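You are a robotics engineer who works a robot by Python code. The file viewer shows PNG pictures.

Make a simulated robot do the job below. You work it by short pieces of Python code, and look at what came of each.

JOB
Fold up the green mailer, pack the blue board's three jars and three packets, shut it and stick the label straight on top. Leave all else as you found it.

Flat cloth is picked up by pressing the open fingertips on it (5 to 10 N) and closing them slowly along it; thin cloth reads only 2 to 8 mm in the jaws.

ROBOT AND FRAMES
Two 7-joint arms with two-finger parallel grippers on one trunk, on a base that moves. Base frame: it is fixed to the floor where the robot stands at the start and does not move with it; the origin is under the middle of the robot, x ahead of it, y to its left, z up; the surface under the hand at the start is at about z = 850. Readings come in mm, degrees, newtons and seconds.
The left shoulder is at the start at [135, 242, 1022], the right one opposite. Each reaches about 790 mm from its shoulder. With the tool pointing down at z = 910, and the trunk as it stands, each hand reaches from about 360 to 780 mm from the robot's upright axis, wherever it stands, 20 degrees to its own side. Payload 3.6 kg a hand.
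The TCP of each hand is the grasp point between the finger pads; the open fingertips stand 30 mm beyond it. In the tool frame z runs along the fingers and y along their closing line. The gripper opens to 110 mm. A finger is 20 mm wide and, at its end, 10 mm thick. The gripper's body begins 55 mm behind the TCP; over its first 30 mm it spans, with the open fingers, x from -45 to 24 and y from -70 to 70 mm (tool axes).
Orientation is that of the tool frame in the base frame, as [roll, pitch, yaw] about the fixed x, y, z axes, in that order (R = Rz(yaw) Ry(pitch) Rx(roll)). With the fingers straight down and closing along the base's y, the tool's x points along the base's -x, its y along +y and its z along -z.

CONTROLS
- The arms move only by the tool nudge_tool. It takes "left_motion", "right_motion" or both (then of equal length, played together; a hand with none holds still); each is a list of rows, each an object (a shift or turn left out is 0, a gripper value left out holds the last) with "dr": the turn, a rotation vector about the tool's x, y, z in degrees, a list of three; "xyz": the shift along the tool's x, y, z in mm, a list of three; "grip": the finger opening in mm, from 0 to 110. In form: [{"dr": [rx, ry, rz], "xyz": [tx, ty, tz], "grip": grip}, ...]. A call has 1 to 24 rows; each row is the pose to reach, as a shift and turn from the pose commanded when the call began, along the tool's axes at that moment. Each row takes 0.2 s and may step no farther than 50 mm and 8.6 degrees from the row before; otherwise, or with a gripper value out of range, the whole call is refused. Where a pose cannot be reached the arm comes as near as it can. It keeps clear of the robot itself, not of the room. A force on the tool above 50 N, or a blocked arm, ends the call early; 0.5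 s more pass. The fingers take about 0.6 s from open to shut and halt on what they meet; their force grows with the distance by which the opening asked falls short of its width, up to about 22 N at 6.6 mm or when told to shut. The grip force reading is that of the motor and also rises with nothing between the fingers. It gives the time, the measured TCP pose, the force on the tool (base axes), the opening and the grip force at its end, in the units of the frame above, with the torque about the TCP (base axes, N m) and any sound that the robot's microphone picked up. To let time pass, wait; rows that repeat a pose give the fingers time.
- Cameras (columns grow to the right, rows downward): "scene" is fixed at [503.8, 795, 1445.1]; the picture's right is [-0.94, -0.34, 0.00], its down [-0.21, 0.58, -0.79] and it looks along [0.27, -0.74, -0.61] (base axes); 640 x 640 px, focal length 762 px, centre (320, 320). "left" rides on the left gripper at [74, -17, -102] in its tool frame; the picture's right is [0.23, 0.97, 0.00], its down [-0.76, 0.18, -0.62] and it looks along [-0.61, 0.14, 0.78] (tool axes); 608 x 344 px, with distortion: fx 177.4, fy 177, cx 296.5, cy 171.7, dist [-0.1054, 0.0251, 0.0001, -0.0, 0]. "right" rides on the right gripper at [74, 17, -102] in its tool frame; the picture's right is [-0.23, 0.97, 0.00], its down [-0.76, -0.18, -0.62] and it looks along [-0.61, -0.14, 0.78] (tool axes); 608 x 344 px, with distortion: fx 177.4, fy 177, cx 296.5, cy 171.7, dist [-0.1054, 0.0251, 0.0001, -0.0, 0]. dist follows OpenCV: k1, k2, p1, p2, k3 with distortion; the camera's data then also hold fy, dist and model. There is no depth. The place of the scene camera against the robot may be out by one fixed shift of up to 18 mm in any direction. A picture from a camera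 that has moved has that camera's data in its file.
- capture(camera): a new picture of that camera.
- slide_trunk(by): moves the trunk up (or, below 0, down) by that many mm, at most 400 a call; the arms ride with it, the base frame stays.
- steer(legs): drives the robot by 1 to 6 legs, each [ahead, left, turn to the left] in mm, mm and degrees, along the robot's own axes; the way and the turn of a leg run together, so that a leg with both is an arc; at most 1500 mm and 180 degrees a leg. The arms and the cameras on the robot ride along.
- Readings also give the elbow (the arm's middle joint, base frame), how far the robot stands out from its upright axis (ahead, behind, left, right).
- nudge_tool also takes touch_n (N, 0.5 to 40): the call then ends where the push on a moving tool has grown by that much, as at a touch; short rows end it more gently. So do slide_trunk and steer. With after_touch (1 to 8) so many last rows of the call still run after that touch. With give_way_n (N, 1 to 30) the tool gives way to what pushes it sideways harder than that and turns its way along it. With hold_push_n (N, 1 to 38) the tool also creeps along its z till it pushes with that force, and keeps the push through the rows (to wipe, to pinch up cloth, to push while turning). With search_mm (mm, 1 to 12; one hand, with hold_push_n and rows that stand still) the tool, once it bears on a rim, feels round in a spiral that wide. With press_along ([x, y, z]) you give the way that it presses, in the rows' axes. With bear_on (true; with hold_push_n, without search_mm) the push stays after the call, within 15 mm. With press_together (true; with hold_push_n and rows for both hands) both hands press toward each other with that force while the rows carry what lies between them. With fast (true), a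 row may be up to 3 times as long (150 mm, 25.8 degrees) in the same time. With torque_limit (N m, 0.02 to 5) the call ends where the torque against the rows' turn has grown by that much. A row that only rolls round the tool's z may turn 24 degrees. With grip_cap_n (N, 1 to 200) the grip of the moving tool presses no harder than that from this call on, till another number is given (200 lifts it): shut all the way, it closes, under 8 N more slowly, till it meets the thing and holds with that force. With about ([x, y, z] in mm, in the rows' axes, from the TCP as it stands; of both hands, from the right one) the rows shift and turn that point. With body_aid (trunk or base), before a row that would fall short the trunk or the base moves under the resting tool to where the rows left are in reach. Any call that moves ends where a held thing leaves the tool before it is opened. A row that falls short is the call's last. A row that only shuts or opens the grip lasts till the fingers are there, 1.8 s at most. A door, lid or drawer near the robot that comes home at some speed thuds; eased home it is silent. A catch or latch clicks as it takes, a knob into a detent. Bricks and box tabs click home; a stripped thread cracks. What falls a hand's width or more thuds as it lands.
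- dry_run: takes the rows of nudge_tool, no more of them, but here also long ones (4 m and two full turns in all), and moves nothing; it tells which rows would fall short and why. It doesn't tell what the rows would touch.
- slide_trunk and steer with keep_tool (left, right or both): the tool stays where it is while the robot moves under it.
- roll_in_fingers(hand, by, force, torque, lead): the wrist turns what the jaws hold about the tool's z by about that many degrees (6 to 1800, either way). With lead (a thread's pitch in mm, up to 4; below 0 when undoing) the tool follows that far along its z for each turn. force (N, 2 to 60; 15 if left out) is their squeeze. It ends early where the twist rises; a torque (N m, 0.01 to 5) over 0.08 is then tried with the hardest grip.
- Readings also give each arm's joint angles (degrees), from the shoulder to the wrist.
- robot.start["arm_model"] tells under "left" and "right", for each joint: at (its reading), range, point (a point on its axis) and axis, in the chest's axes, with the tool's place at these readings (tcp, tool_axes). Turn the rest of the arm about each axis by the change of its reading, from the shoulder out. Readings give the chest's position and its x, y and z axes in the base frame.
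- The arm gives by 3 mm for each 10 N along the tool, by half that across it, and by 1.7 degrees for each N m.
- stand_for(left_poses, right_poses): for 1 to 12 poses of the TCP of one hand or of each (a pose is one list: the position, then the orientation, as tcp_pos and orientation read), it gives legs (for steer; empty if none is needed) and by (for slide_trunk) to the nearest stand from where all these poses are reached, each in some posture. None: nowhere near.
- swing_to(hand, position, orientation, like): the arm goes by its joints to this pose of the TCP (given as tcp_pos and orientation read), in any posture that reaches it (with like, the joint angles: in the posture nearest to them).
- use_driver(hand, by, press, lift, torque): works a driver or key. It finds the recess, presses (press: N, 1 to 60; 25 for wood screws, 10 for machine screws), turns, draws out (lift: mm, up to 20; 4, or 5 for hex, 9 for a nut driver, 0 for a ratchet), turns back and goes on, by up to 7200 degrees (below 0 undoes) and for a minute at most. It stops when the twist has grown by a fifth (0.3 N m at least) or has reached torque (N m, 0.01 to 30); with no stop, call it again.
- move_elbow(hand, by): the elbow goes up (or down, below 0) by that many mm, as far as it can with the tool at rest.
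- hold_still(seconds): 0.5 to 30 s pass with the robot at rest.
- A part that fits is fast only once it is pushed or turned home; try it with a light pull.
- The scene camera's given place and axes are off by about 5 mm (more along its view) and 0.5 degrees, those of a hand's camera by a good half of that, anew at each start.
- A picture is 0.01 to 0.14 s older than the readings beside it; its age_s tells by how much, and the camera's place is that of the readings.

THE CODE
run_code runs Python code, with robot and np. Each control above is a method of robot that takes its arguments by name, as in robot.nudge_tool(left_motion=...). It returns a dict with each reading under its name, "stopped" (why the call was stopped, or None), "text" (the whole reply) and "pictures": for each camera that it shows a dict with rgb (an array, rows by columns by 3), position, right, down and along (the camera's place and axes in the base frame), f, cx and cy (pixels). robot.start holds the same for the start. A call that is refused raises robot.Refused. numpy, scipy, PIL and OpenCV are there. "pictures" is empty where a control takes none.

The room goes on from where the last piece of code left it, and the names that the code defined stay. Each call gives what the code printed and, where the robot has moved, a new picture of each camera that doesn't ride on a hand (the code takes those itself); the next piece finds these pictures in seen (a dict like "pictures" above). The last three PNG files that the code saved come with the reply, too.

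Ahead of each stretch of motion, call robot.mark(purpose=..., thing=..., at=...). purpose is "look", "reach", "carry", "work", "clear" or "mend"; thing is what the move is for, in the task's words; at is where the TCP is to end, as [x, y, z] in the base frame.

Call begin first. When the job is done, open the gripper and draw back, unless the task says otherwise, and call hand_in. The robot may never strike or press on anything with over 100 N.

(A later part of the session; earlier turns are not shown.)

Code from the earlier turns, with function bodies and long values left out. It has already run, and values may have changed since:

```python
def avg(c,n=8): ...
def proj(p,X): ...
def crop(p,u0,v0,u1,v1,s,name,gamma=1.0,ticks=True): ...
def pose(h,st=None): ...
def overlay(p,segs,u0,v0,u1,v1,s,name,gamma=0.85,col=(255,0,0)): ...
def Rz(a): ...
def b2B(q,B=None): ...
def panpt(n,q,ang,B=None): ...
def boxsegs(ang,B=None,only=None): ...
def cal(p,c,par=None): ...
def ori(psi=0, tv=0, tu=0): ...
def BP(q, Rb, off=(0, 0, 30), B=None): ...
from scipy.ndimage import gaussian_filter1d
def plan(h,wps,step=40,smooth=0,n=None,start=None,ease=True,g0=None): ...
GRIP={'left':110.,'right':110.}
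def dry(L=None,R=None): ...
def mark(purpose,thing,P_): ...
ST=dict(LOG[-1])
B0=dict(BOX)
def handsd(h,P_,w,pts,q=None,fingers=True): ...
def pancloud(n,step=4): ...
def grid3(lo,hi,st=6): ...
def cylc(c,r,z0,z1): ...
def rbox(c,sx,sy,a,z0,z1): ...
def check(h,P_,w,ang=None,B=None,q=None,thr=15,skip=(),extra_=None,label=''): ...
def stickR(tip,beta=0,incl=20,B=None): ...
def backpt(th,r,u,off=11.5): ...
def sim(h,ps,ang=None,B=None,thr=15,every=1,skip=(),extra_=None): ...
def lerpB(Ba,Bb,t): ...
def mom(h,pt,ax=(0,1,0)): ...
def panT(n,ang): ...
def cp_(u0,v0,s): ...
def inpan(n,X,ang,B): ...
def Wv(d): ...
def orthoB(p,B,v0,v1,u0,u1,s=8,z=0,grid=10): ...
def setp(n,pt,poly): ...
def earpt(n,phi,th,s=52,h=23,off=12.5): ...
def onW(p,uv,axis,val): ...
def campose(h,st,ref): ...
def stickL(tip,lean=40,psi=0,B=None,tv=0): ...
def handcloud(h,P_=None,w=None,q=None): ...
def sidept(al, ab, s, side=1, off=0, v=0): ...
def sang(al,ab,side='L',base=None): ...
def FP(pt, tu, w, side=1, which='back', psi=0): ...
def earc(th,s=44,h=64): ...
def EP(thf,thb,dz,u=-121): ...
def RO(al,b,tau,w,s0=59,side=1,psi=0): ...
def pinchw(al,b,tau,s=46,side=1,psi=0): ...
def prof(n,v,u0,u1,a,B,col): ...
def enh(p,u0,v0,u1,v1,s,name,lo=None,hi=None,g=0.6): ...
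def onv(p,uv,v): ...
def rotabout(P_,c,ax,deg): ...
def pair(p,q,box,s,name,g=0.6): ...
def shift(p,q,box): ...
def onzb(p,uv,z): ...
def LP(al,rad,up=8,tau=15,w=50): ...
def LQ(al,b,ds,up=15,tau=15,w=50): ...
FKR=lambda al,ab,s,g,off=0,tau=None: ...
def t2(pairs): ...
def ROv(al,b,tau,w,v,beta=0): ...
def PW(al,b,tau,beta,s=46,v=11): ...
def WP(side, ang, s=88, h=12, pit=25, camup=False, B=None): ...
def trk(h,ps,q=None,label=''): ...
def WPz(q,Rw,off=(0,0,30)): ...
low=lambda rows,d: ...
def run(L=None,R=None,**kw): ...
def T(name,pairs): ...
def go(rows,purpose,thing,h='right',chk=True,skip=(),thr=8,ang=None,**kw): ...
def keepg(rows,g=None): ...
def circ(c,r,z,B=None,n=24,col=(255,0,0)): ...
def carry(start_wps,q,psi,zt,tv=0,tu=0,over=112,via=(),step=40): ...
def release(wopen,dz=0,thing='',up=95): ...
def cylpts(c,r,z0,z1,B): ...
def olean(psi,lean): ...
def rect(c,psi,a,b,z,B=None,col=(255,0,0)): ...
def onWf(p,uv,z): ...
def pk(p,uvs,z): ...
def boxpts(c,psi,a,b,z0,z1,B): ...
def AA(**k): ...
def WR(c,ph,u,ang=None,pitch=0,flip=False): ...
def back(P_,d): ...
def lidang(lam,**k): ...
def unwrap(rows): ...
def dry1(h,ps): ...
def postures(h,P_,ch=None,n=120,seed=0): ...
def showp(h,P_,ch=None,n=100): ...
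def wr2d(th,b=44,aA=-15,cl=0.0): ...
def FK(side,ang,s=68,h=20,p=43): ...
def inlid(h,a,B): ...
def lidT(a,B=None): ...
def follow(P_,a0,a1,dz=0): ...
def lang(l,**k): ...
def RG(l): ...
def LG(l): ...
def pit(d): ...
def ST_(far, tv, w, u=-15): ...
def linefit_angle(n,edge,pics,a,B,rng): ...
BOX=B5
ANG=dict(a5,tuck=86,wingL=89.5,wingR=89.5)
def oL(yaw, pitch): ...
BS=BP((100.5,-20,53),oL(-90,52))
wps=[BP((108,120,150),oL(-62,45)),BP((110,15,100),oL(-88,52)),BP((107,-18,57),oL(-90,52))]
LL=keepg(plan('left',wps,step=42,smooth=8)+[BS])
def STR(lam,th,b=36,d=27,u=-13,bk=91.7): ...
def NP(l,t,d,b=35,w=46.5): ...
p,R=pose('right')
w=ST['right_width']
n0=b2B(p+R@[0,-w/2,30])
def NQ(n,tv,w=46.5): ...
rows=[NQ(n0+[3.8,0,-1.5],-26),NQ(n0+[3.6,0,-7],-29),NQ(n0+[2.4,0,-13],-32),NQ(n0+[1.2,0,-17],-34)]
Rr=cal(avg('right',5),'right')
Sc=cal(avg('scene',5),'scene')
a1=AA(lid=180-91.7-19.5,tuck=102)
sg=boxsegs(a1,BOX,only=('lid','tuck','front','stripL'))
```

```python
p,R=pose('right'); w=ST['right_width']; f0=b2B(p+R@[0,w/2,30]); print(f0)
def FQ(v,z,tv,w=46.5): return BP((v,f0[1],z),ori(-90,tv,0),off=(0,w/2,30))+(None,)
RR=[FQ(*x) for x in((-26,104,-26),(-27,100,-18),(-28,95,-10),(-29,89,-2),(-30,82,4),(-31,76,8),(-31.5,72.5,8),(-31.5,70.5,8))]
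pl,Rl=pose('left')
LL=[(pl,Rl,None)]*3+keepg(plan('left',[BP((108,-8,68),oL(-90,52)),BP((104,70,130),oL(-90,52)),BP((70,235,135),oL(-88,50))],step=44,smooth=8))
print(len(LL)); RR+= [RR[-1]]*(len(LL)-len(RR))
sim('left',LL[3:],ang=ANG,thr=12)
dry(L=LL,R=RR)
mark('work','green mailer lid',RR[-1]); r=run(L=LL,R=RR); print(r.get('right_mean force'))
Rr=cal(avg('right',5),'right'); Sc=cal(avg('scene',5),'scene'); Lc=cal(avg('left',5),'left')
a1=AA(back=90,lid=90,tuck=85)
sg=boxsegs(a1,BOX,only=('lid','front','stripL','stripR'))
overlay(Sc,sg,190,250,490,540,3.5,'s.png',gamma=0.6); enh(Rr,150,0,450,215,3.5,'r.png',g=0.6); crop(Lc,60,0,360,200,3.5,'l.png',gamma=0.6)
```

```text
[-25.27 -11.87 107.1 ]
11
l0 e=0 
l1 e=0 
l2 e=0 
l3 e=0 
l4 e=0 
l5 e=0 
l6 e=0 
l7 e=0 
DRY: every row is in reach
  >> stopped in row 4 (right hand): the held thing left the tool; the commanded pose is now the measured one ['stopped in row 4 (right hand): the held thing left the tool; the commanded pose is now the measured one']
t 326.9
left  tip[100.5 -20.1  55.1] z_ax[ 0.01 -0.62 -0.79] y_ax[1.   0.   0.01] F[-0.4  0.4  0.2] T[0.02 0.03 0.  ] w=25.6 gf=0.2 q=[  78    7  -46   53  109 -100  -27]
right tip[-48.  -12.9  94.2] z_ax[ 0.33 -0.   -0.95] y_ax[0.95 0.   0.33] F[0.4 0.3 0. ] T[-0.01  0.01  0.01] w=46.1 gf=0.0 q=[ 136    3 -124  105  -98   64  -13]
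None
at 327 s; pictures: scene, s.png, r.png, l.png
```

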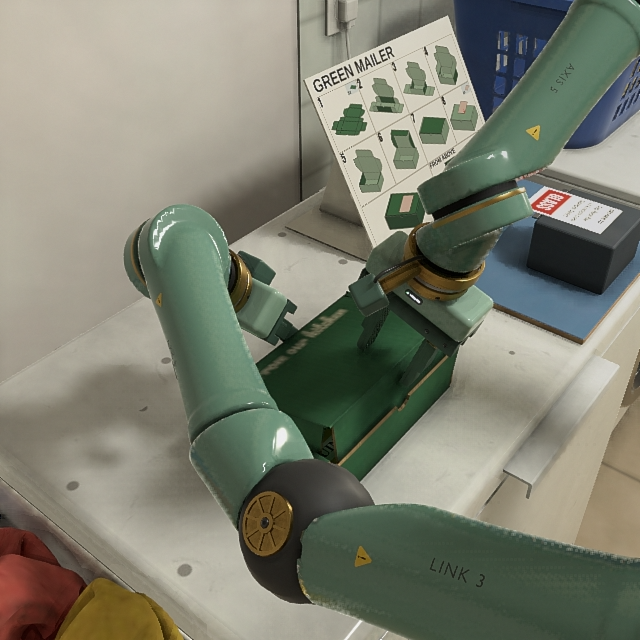

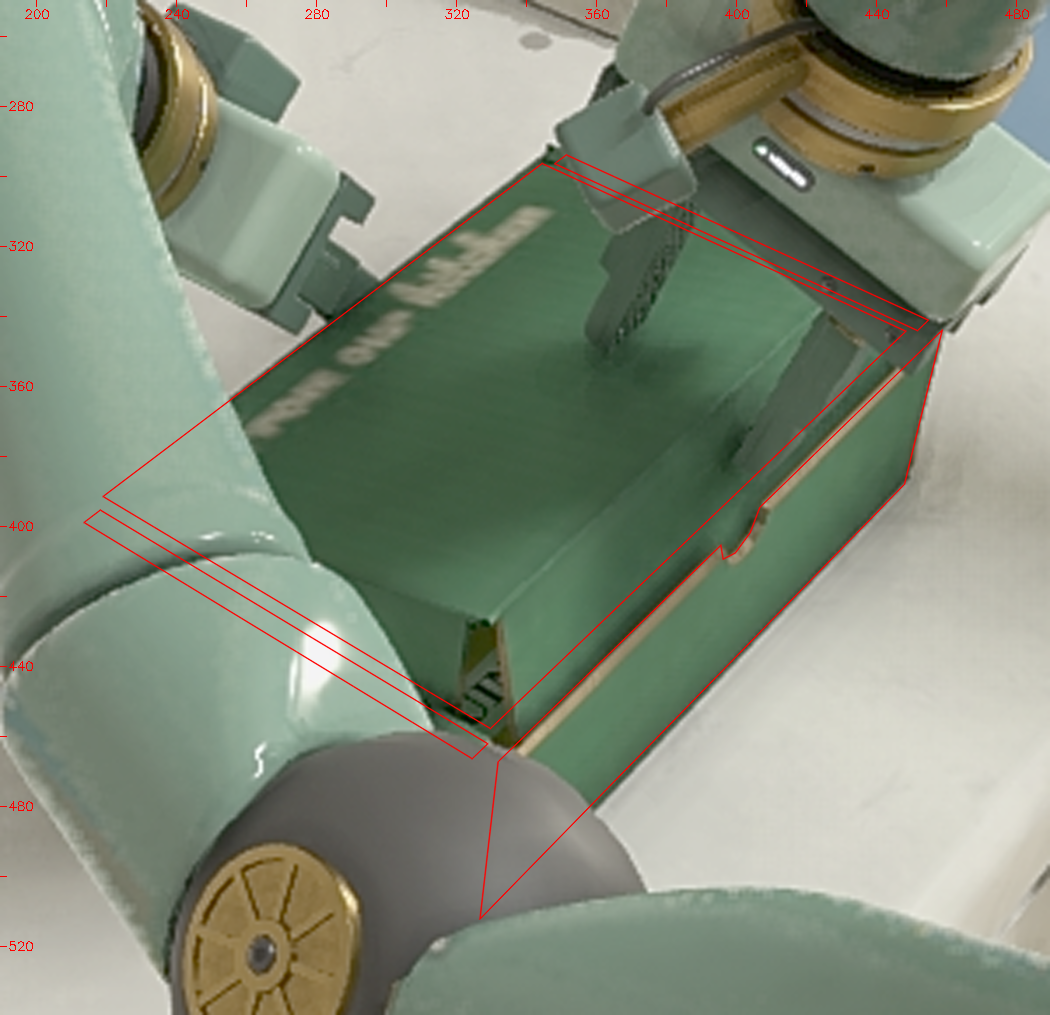

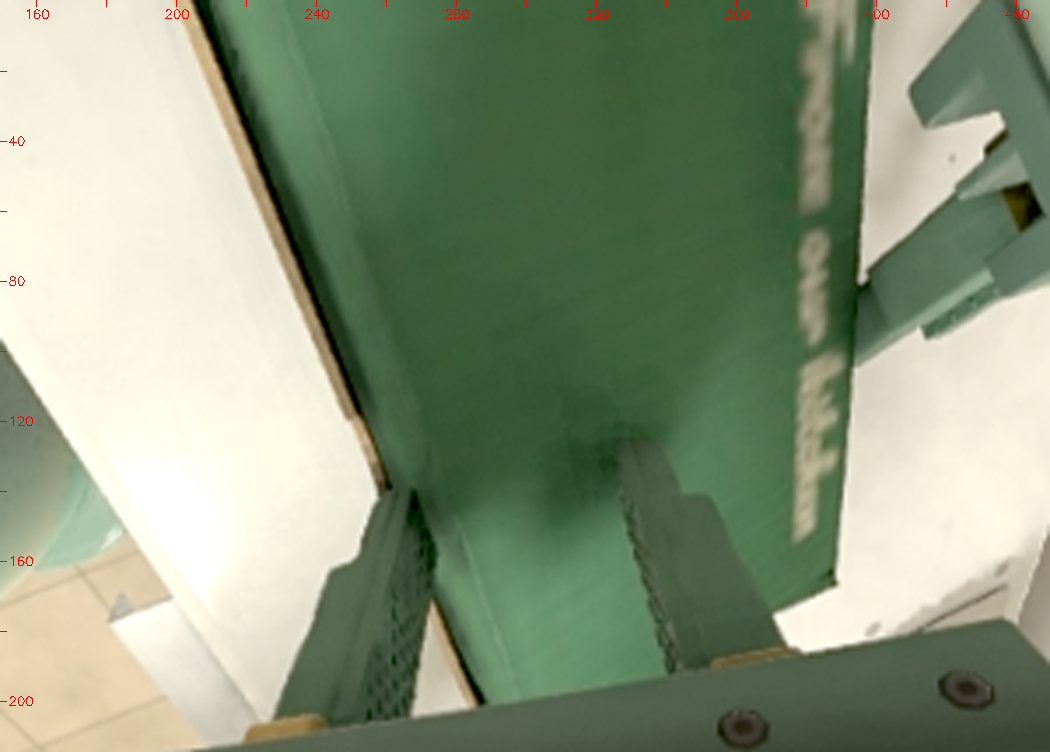

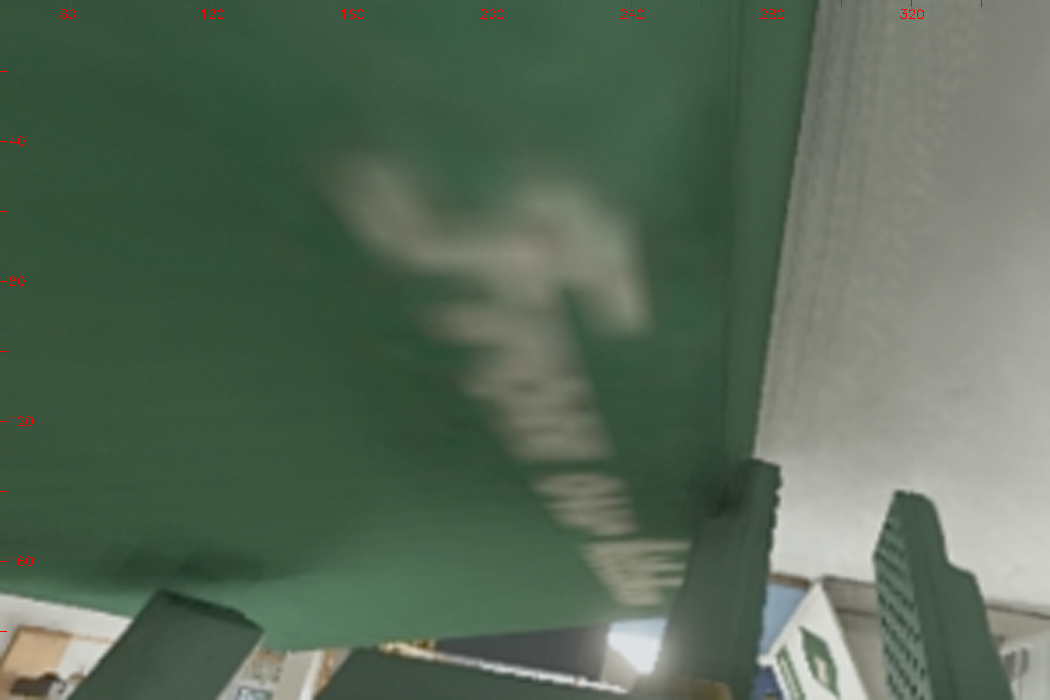

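```python
p,R=pose('right'); w=ST['right_width']; f0=b2B(p+R@[0,w/2,30]); print(f0)
RR=[FQ(*x) for x in((-28,96,-11.5),(-29,89,-3.5),(-30,82,3.5),(-31,76,8),(-31.5,72.5,8),(-31.5,70.5,8))]
LL=keepg(plan('left',[BP((108,-8,68),oL(-90,52)),BP((104,70,130),oL(-90,52)),BP((70,235,135),oL(-88,50))],step=44,smooth=8))
RR+= [RR[-1]]*(len(LL)-len(RR))
mark('work','green mailer lid',RR[-1]); r=run(L=LL,R=RR); print(r.get('right_mean force'))
Rr=cal(avg('right',5),'right'); Sc=cal(avg('scene',5),'scene'); Lc=cal(avg('left',5),'left')
a1=AA(back=90,lid=90,tuck=85)
sg=boxsegs(a1,BOX,only=('lid','front','stripL','stripR'))
overlay(Sc,sg,190,250,490,540,3.5,'s.png',gamma=0.6); enh(Rr,150,0,450,215,3.5,'r.png',g=0.6); overlay(Lc,sg,100,0,400,200,3.5,'l.png',gamma=0.6)
```

```text
[-26.19 -12.95 101.68]
t 329.1
left  tip[ 69.2 234.9 136.2] z_ax[ 0.02 -0.65 -0.76] y_ax[ 1.    0.04 -0.  ] F[0.3 0.3 0. ] T[-0.02  0.02 -0.02] w=25.7 gf=0.0 q=[  78   39  -39   65  138 -123  -23]
right tip[-52.8 -14.4  72.6] z_ax[-0.14  0.   -0.99] y_ax[ 0.99  0.   -0.14] F[0.9 0.1 2.8] T[-0.05 -0.14  0.  ] w=46.2 gf=0.4 q=[ 124    3 -121   82  -77   82  -50]
None
at 329 s; pictures: scene, s.png, r.png, l.png
```

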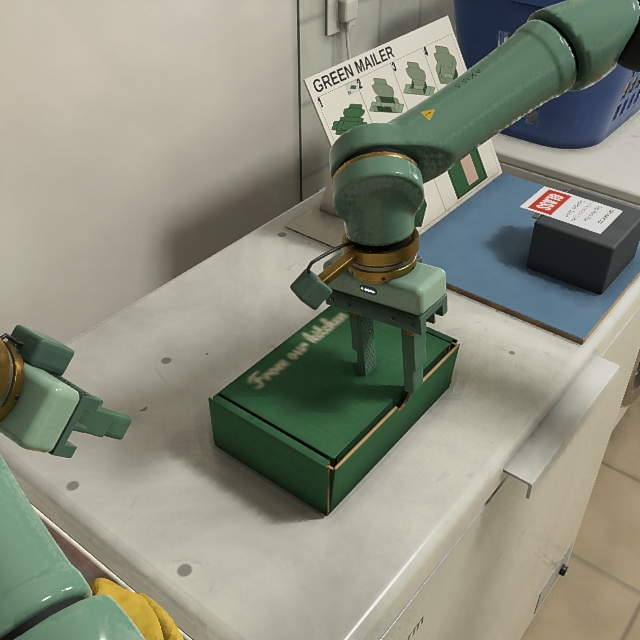

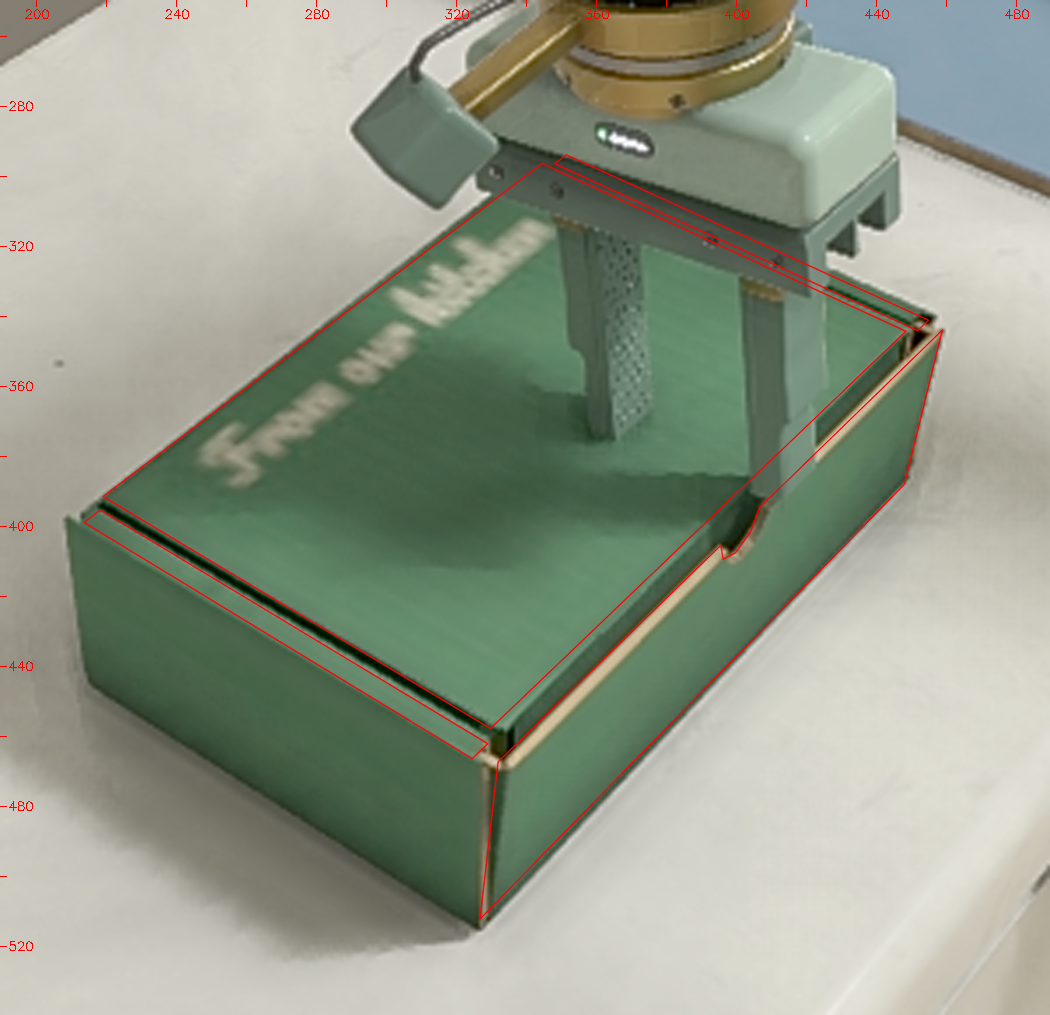

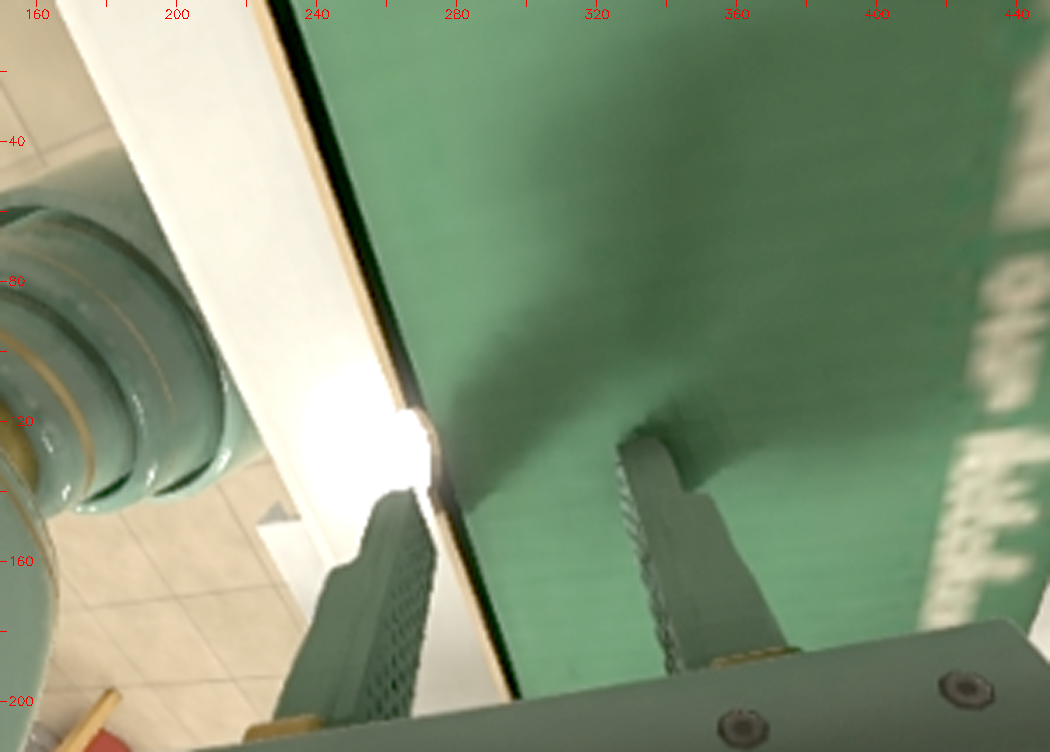

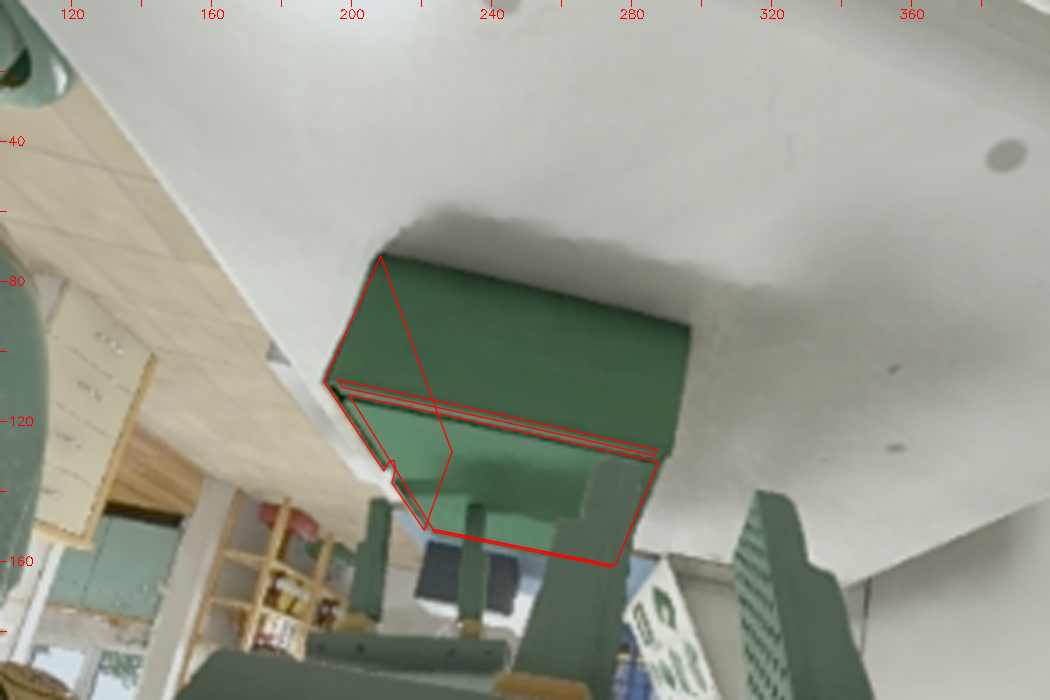

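```python
p,R=pose('right')
mark('work','green mailer lid',(p+[0,0,-1.6],R)); r=run(R=[(p+[0,0,-1.6],R,None)],quiet=True); print(r['right_contact_force'])
ANG=AA(back=90,lid=90,tuck=84,wingL=89.5,wingR=89.5)
p,R=pose('right')
wps=[(p+[0,0,22],R,46),BP((-50,-70,130),ori(-100,4,0))+(60,),WPz((-34,-330,140),ori(-160))+(92,),WPz((-33,-420,130),ori(-180))+(92,),WPz((-34,-425,103),ori(-180))+(92,)]
rows=plan('right',wps,step=44,smooth=9)
rows=[(x[0],x[1],None if i<3 else 92) for i,x in enumerate(rows)]
r=go(rows,'reach','label',thr=8,skip=('lid','tuck','front'))
Rr=cal(avg('right',8),'right'); Sc=cal(avg('scene',6),'scene'); Lc=cal(avg('left',5),'left')
overlay(Rr,rect((-81.5,-425),0,76,114,85),170,60,430,230,4.5,'r.png')
sg=boxsegs(ANG,BOX,only=('lid','front','stripL','stripR'))
crop(Sc,190,270,490,540,3.5,'s.png',gamma=0.6)
```

```text
[0.4, 0.3, 3.9]
reach label t 332.9 tipW [ -33.1 -424.5  103. ] box [  -9.8 -439.1  103. ] w 92.1 gf 0.0 F [0.5 0.1 0.1] [ 131   60 -126   87 -105   98   -9]
at 333 s; pictures: scene, r.png, s.png
```

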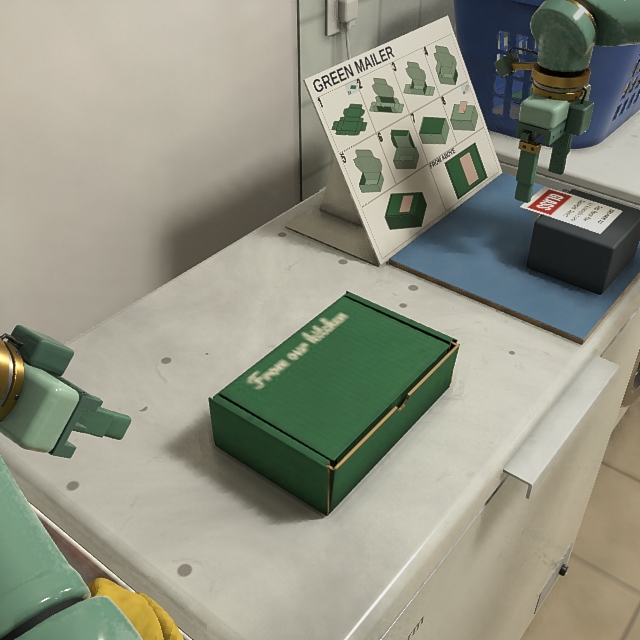

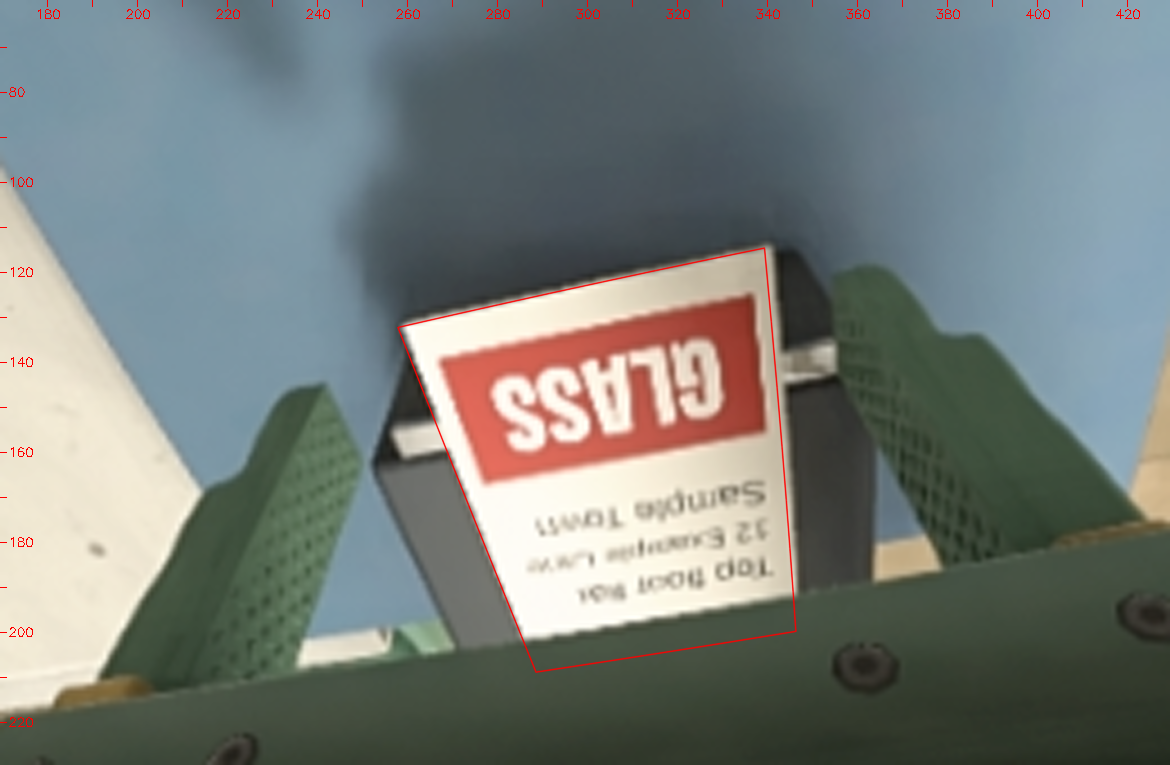

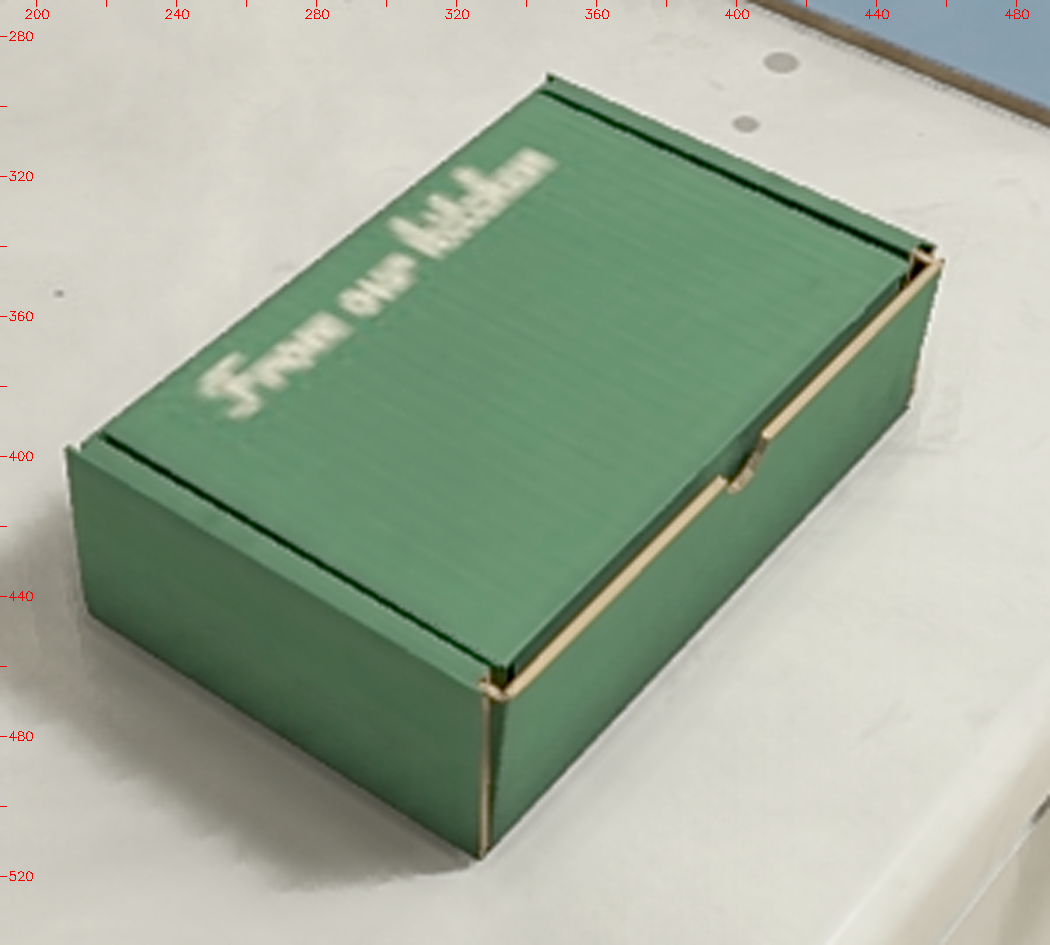

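```python
enh(Rr,235,100,375,215,8,'r.png',g=1.0,hi=255)
def edgefit(p,A,B,n=25,hw=3.0,ch=None):
    from scipy.ndimage import map_coordinates
    img=p['rgb'].astype(float).mean(2) if ch is None else ch(p['rgb'].astype(float)); A=np.array(A,float);B=np.array(B,float); d=(B-A)/np.linalg.norm(B-A); nn=np.array([-d[1],d[0]]); out=[]
    ts=np.arange(-hw,hw+.01,0.1)
    for s in np.linspace(0,1,n):
        c=A+(B-A)*s; v=np.mean([map_coordinates(img,[(c+k*d)[1]+ts*nn[1],(c+k*d)[0]+ts*nn[0]],order=1) for k in(-.5,0,.5)],0)
        g=np.abs(np.gradient(gaussian_filter1d(v,4))); g=np.clip(g-0.4*g.max(),0,None); out.append(c+nn*(g@ts)/g.sum())
    return np.array(out)
for z in(83.5,85):
  for nm,A,B in(('L',(260,135.5),(265,149)),('L2',(271.5,166),(284,198)),('R',(341.6,118),(343,136)),('R2',(344,149),(346.5,188)),('far',(262,130.4),(338,114.5))):
    P_=np.array([onWf(Rr,uv,z) for uv in edgefit(Rr,A,B)]); print(z,nm,P_[:5].mean(0).round(2),P_[-5:].mean(0).round(2))
p,R=pose('right'); print('tip',b2B(p+30*R[:,2],B0).round(2),(Rz(-B0['yaw'])@R).round(3))
T('c1',[(Sc,(519.5,206.3)),(Rr,(258.2,131.2))]); T('c2',[(Sc,(543.7,185.7)),(Rr,(341.3,113.8))]); T('bar',[(Sc,(531.3,217)),(Rr,(256.2,154.3))])
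w=ST['right_width']
for sg in(1,-1): print(proj(Rr,p+R@[9,sg*w/2,30]))
```

```text
83.5 L [ -30.02 -387.52   83.5 ] [ -42.93 -387.29   83.5 ]
83.5 L2 [ -70.05 -387.07   83.5 ] [-113.14 -386.86   83.5 ]
83.5 R [ -30.21 -464.82   83.5 ] [ -45.71 -464.78   83.5 ]
83.5 R2 [ -66.41 -464.71   83.5 ] [-113.31 -464.61   83.5 ]
83.5 far [ -24.71 -397.07   83.5 ] [ -24.89 -456.33   83.5 ]
85 L [ -29.34 -388.02   85.  ] [ -42.12 -387.8    85.  ]
85 L2 [ -68.97 -387.58   85.  ] [-111.64 -387.36   85.  ]
85 R [ -29.52 -464.56   85.  ] [ -44.87 -464.52   85.  ]
85 R2 [ -65.37 -464.46   85.  ] [-111.81 -464.35   85.  ]
85 far [ -24.07 -397.48   85.  ] [ -24.25 -456.16   85.  ]
tip [ -33.09 -424.53  103.05] [[ 1.    0.   -0.01]
 [ 0.   -1.   -0.  ]
 [-0.01  0.   -1.  ]]
c1 [ -23.9 -387.5   84.5] [0.2 0.2]
c2 [ -23.7 -464.4   84.5] [0.7 0.7]
bar [ -48.5 -375.3   82.4] [0.4 0.4]
[353.27 120.59]
[245.06 143.26]
at 333 s; pictures: r.png
```

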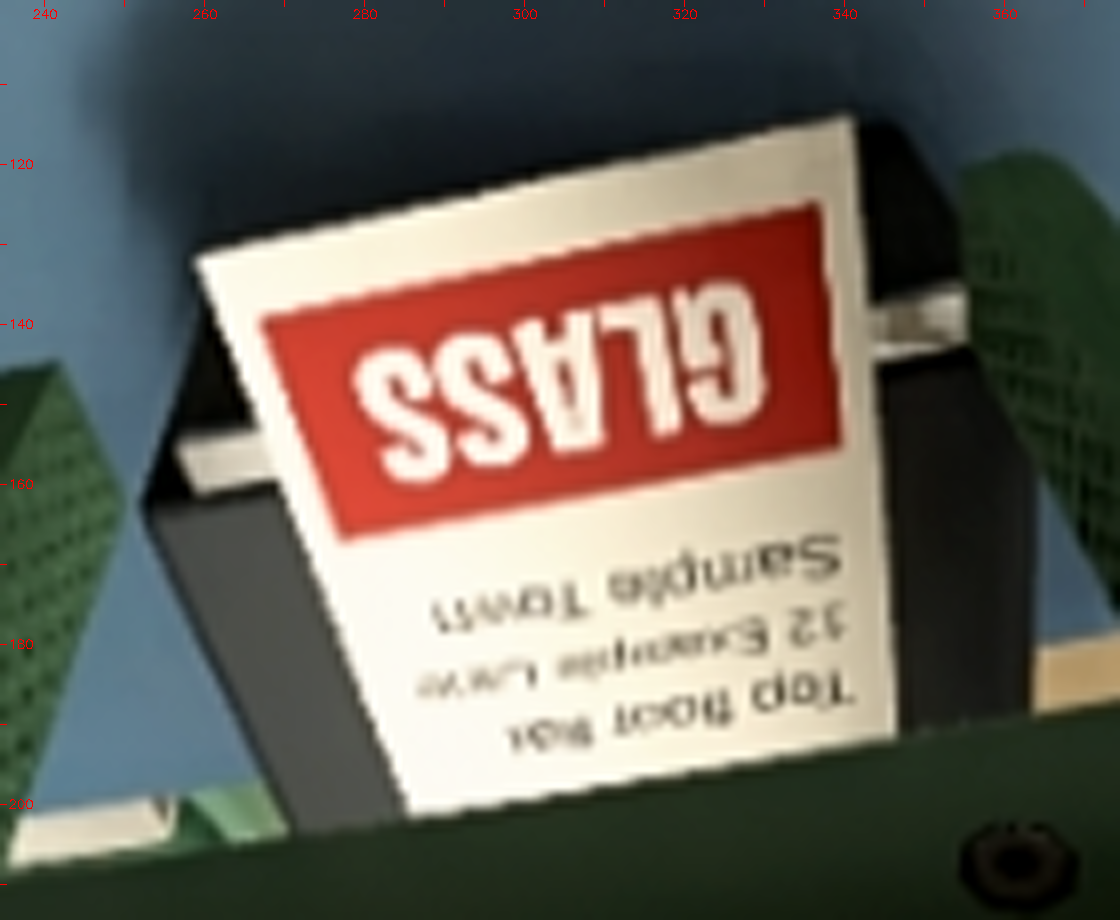

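```python
Rw=ori(-180.2); g=(-35.3,-426.3)
rows=[WPz((g[0],g[1],92),Rw)+(85,),WPz((g[0],g[1],80.5),Rw)+(85,),WPz((g[0],g[1],80.5),Rw)+(85,)]
mark('reach','label',rows[-1]); r=run(R=rows[:2],quiet=True)
p,R=pose('right'); print('tip',b2B(p+30*R[:,2],B0).round(2),r['right_width'],r['right_contact_force'])
Rr=cal(avg('right',8),'right'); enh(Rr,200,95,400,215,6,'r.png',g=0.8,hi=255)
Sc=cal(avg('scene',6),'scene'); crop(Sc,495,160,595,240,10,'s.png',gamma=0.8)
```

```text
tip [ -35.34 -424.76   79.94] 85.5 [0.8, 0.6, -0.2]
at 334 s; pictures: scene, r.png, s.png
```

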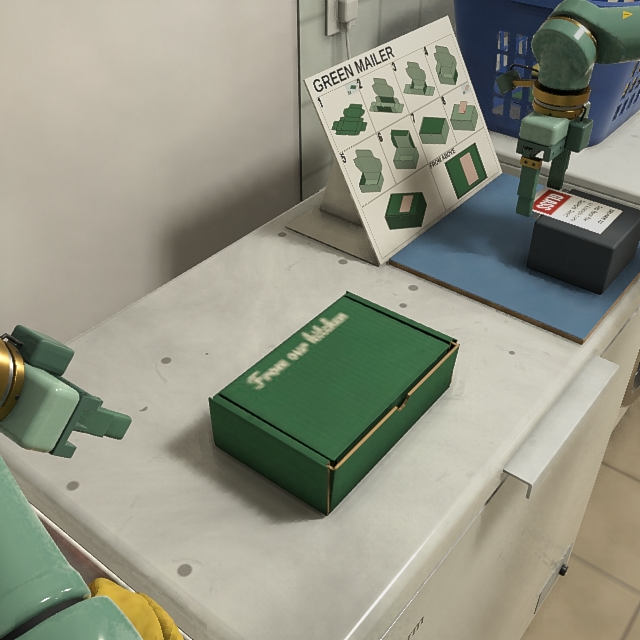

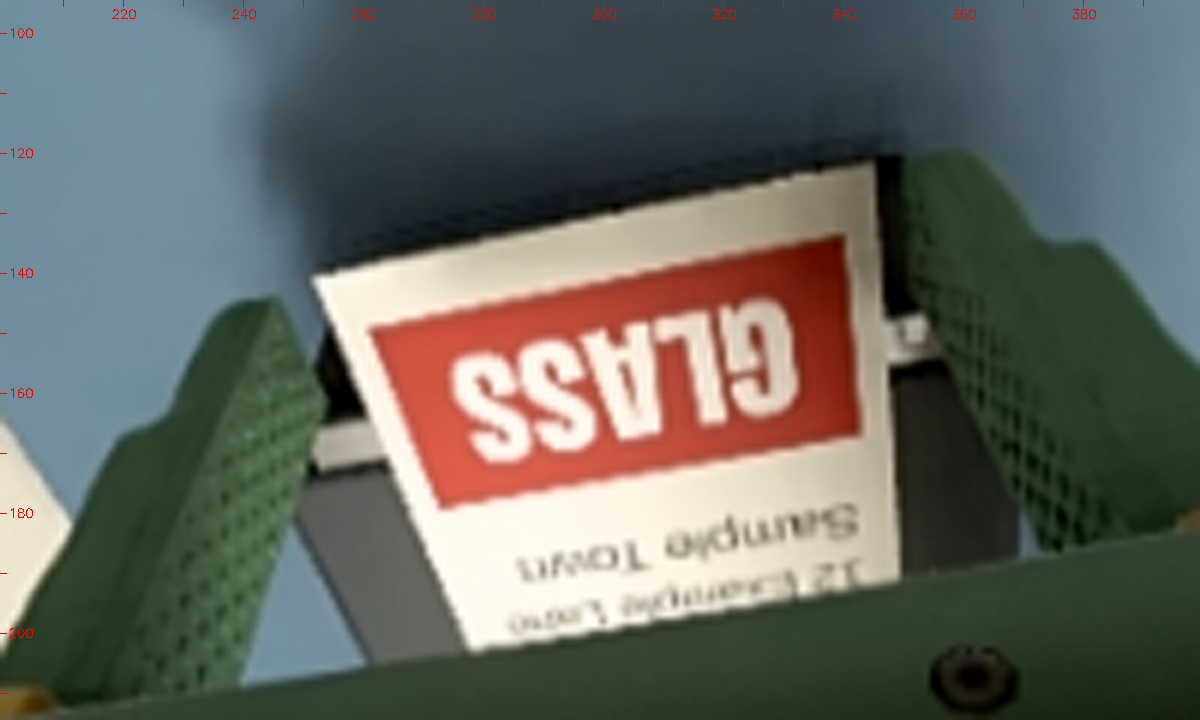

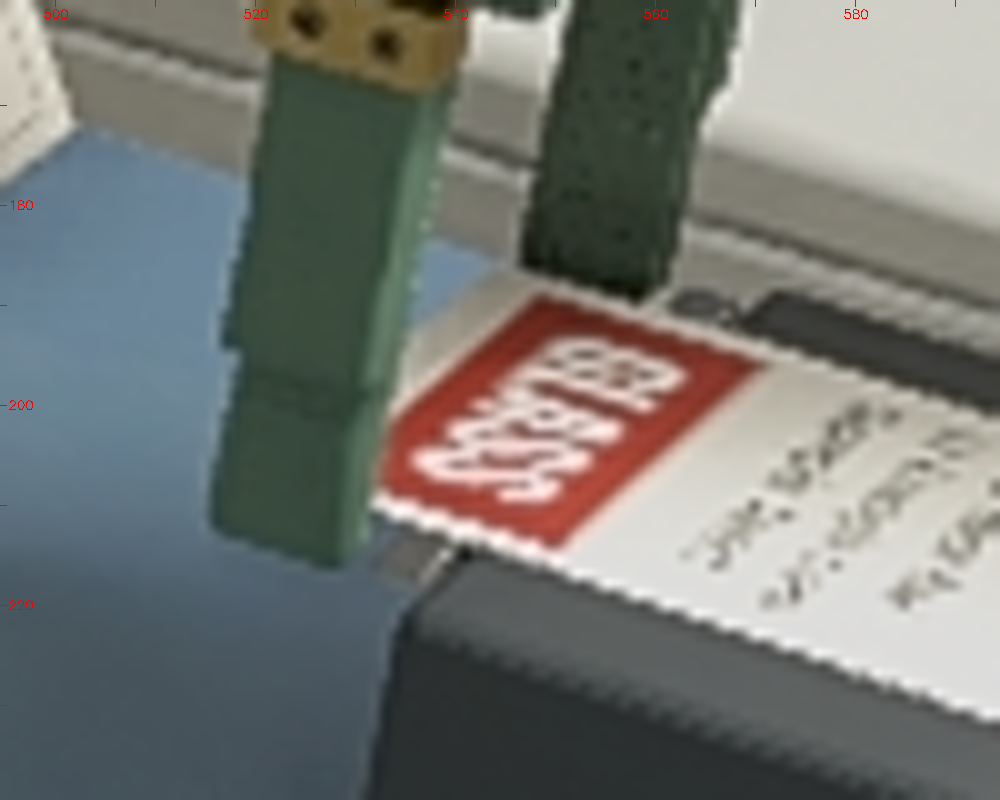

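```python
p,R=pose('right')
rows=[(p+Wv([0,-1.2,0]),R,None),(p+Wv([0,-1.2,0]),R,79),(p+Wv([0,-1.2,0]),R,73)]
GRIP['right']=85
r=run(R=rows,quiet=True)
p,R=pose('right'); print('tip',b2B(p+30*R[:,2],B0).round(2),r['right_width'],r['right_gripper_force'],r['right_contact_force'])
Rr=cal(avg('right',8),'right'); enh(Rr,200,95,400,215,6,'r.png',g=0.8,hi=255)
Sc=cal(avg('scene',6),'scene'); crop(Sc,495,160,635,250,7,'s.png',gamma=0.8)
```

```text
tip [ -34.85 -426.5    79.94] 75.8 9.3 [1.6, 1.6, 1.2]
at 335 s; pictures: scene, r.png, s.png
```

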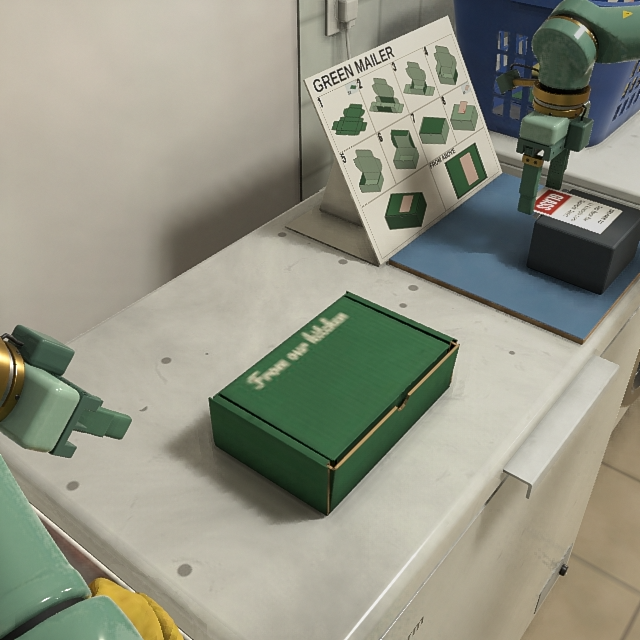

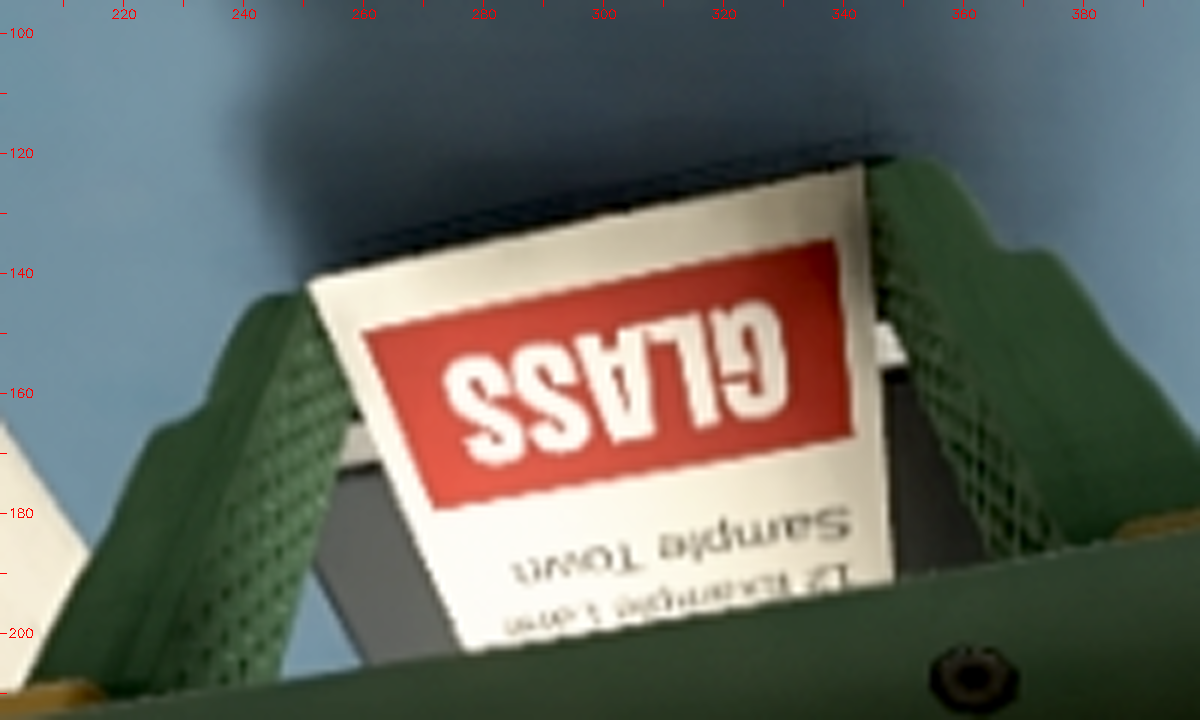

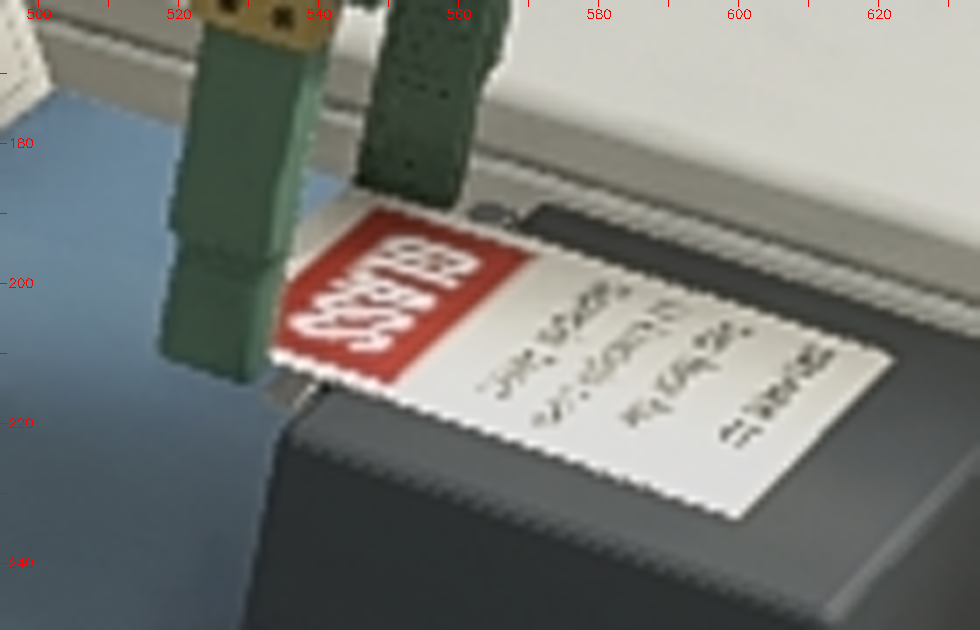

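```python
p,R=pose('right')
rows=keepg([(p+Wv([0.6,0,3]),R),(p+Wv([2,0,6]),R),(p+Wv([4,0,9]),R)])
mark('work','label',rows[-1]); r=run(R=rows,quiet=True,touch_n=7)
p,R=pose('right'); print('tip',b2B(p+30*R[:,2],B0).round(2),r['right_width'],r['right_gripper_force'],r['right_contact_force'],r['right_torque'])
Rr=cal(avg('right',8),'right'); enh(Rr,200,95,400,215,6,'r.png',g=0.8,hi=255)
Sc=cal(avg('scene',6),'scene'); crop(Sc,495,160,635,250,7,'s.png',gamma=0.8)
```

```text
>> stopped in row 3 (right hand): the held thing left the tool; the commanded pose is now the measured one ['stopped in row 3 (right hand): the held thing left the tool; the commanded pose is now the measured one']
tip [ -35.48 -426.82   81.94] 75.8 0.0 [-0.4, -0.3, 0.3] [-0.01, -0.01, -0.02]
at 336 s; pictures: scene, r.png, s.png
```

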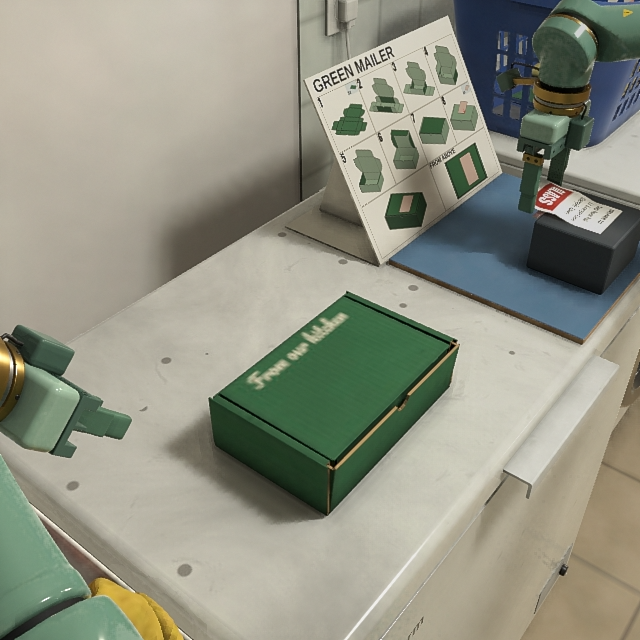

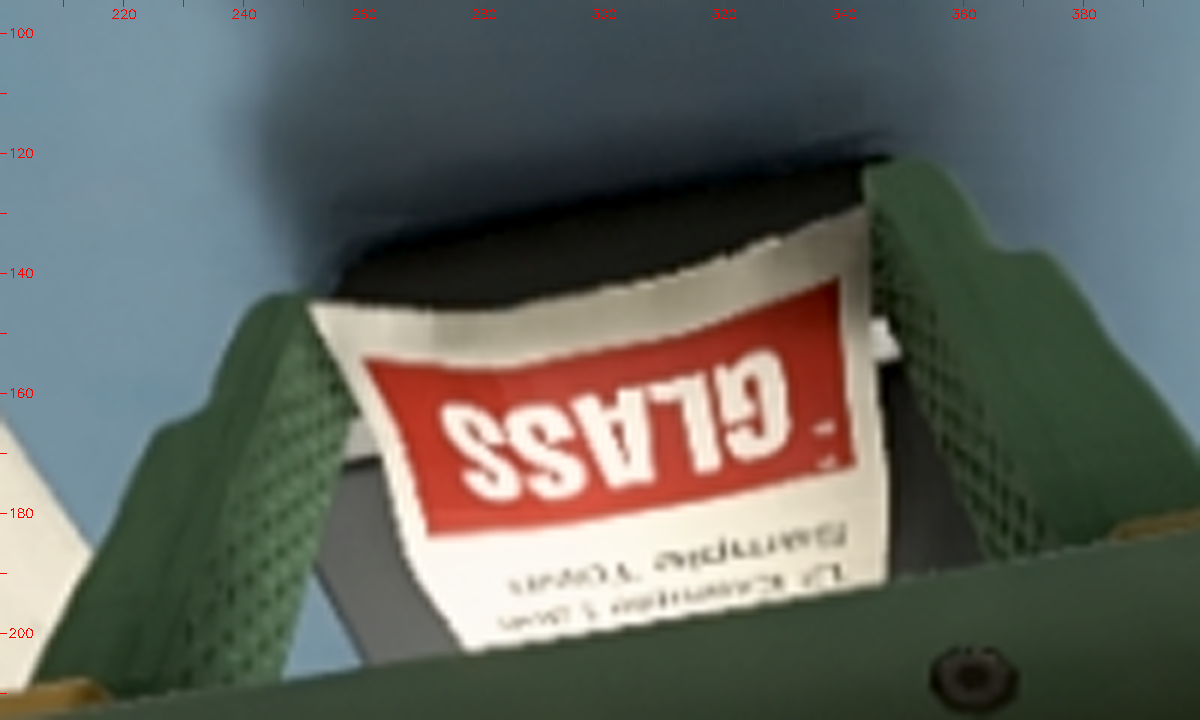

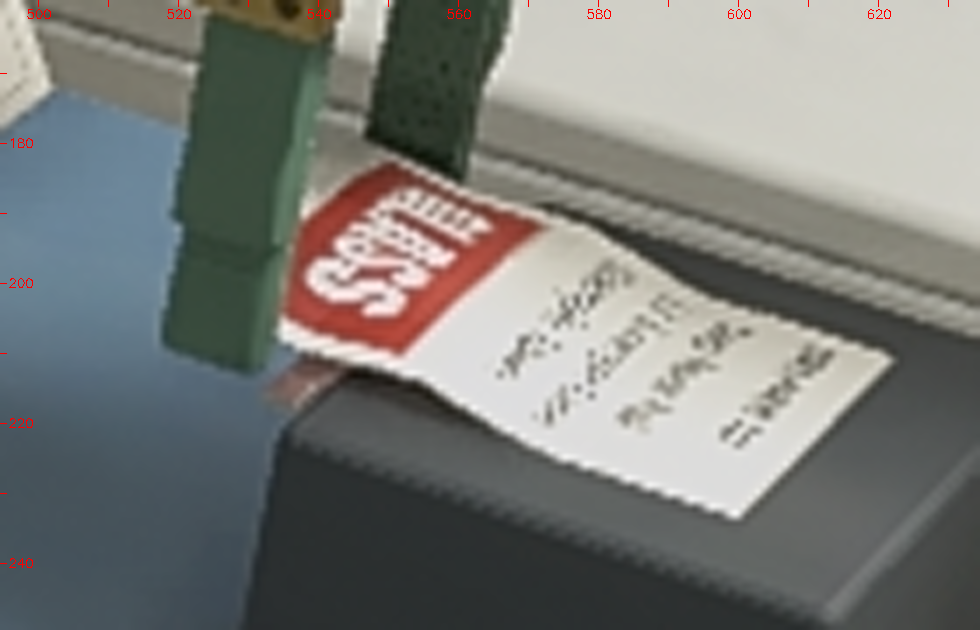

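```python
p,R=pose('right')
mark('mend','label',(p,R)); GRIP['right']=75.8
r=run(R=[(p,R,90)],quiet=True)
Rr=cal(avg('right',8),'right'); enh(Rr,200,95,400,215,6,'r.png',g=0.8,hi=255)
Sc=cal(avg('scene',6),'scene'); crop(Sc,495,160,635,250,7,'s.png',gamma=0.8)
crop(Rr,0,0,608,344,2,'r2.png',gamma=0.8)
```

```text
at 336 s; pictures: scene, r.png, s.png, r2.png
```

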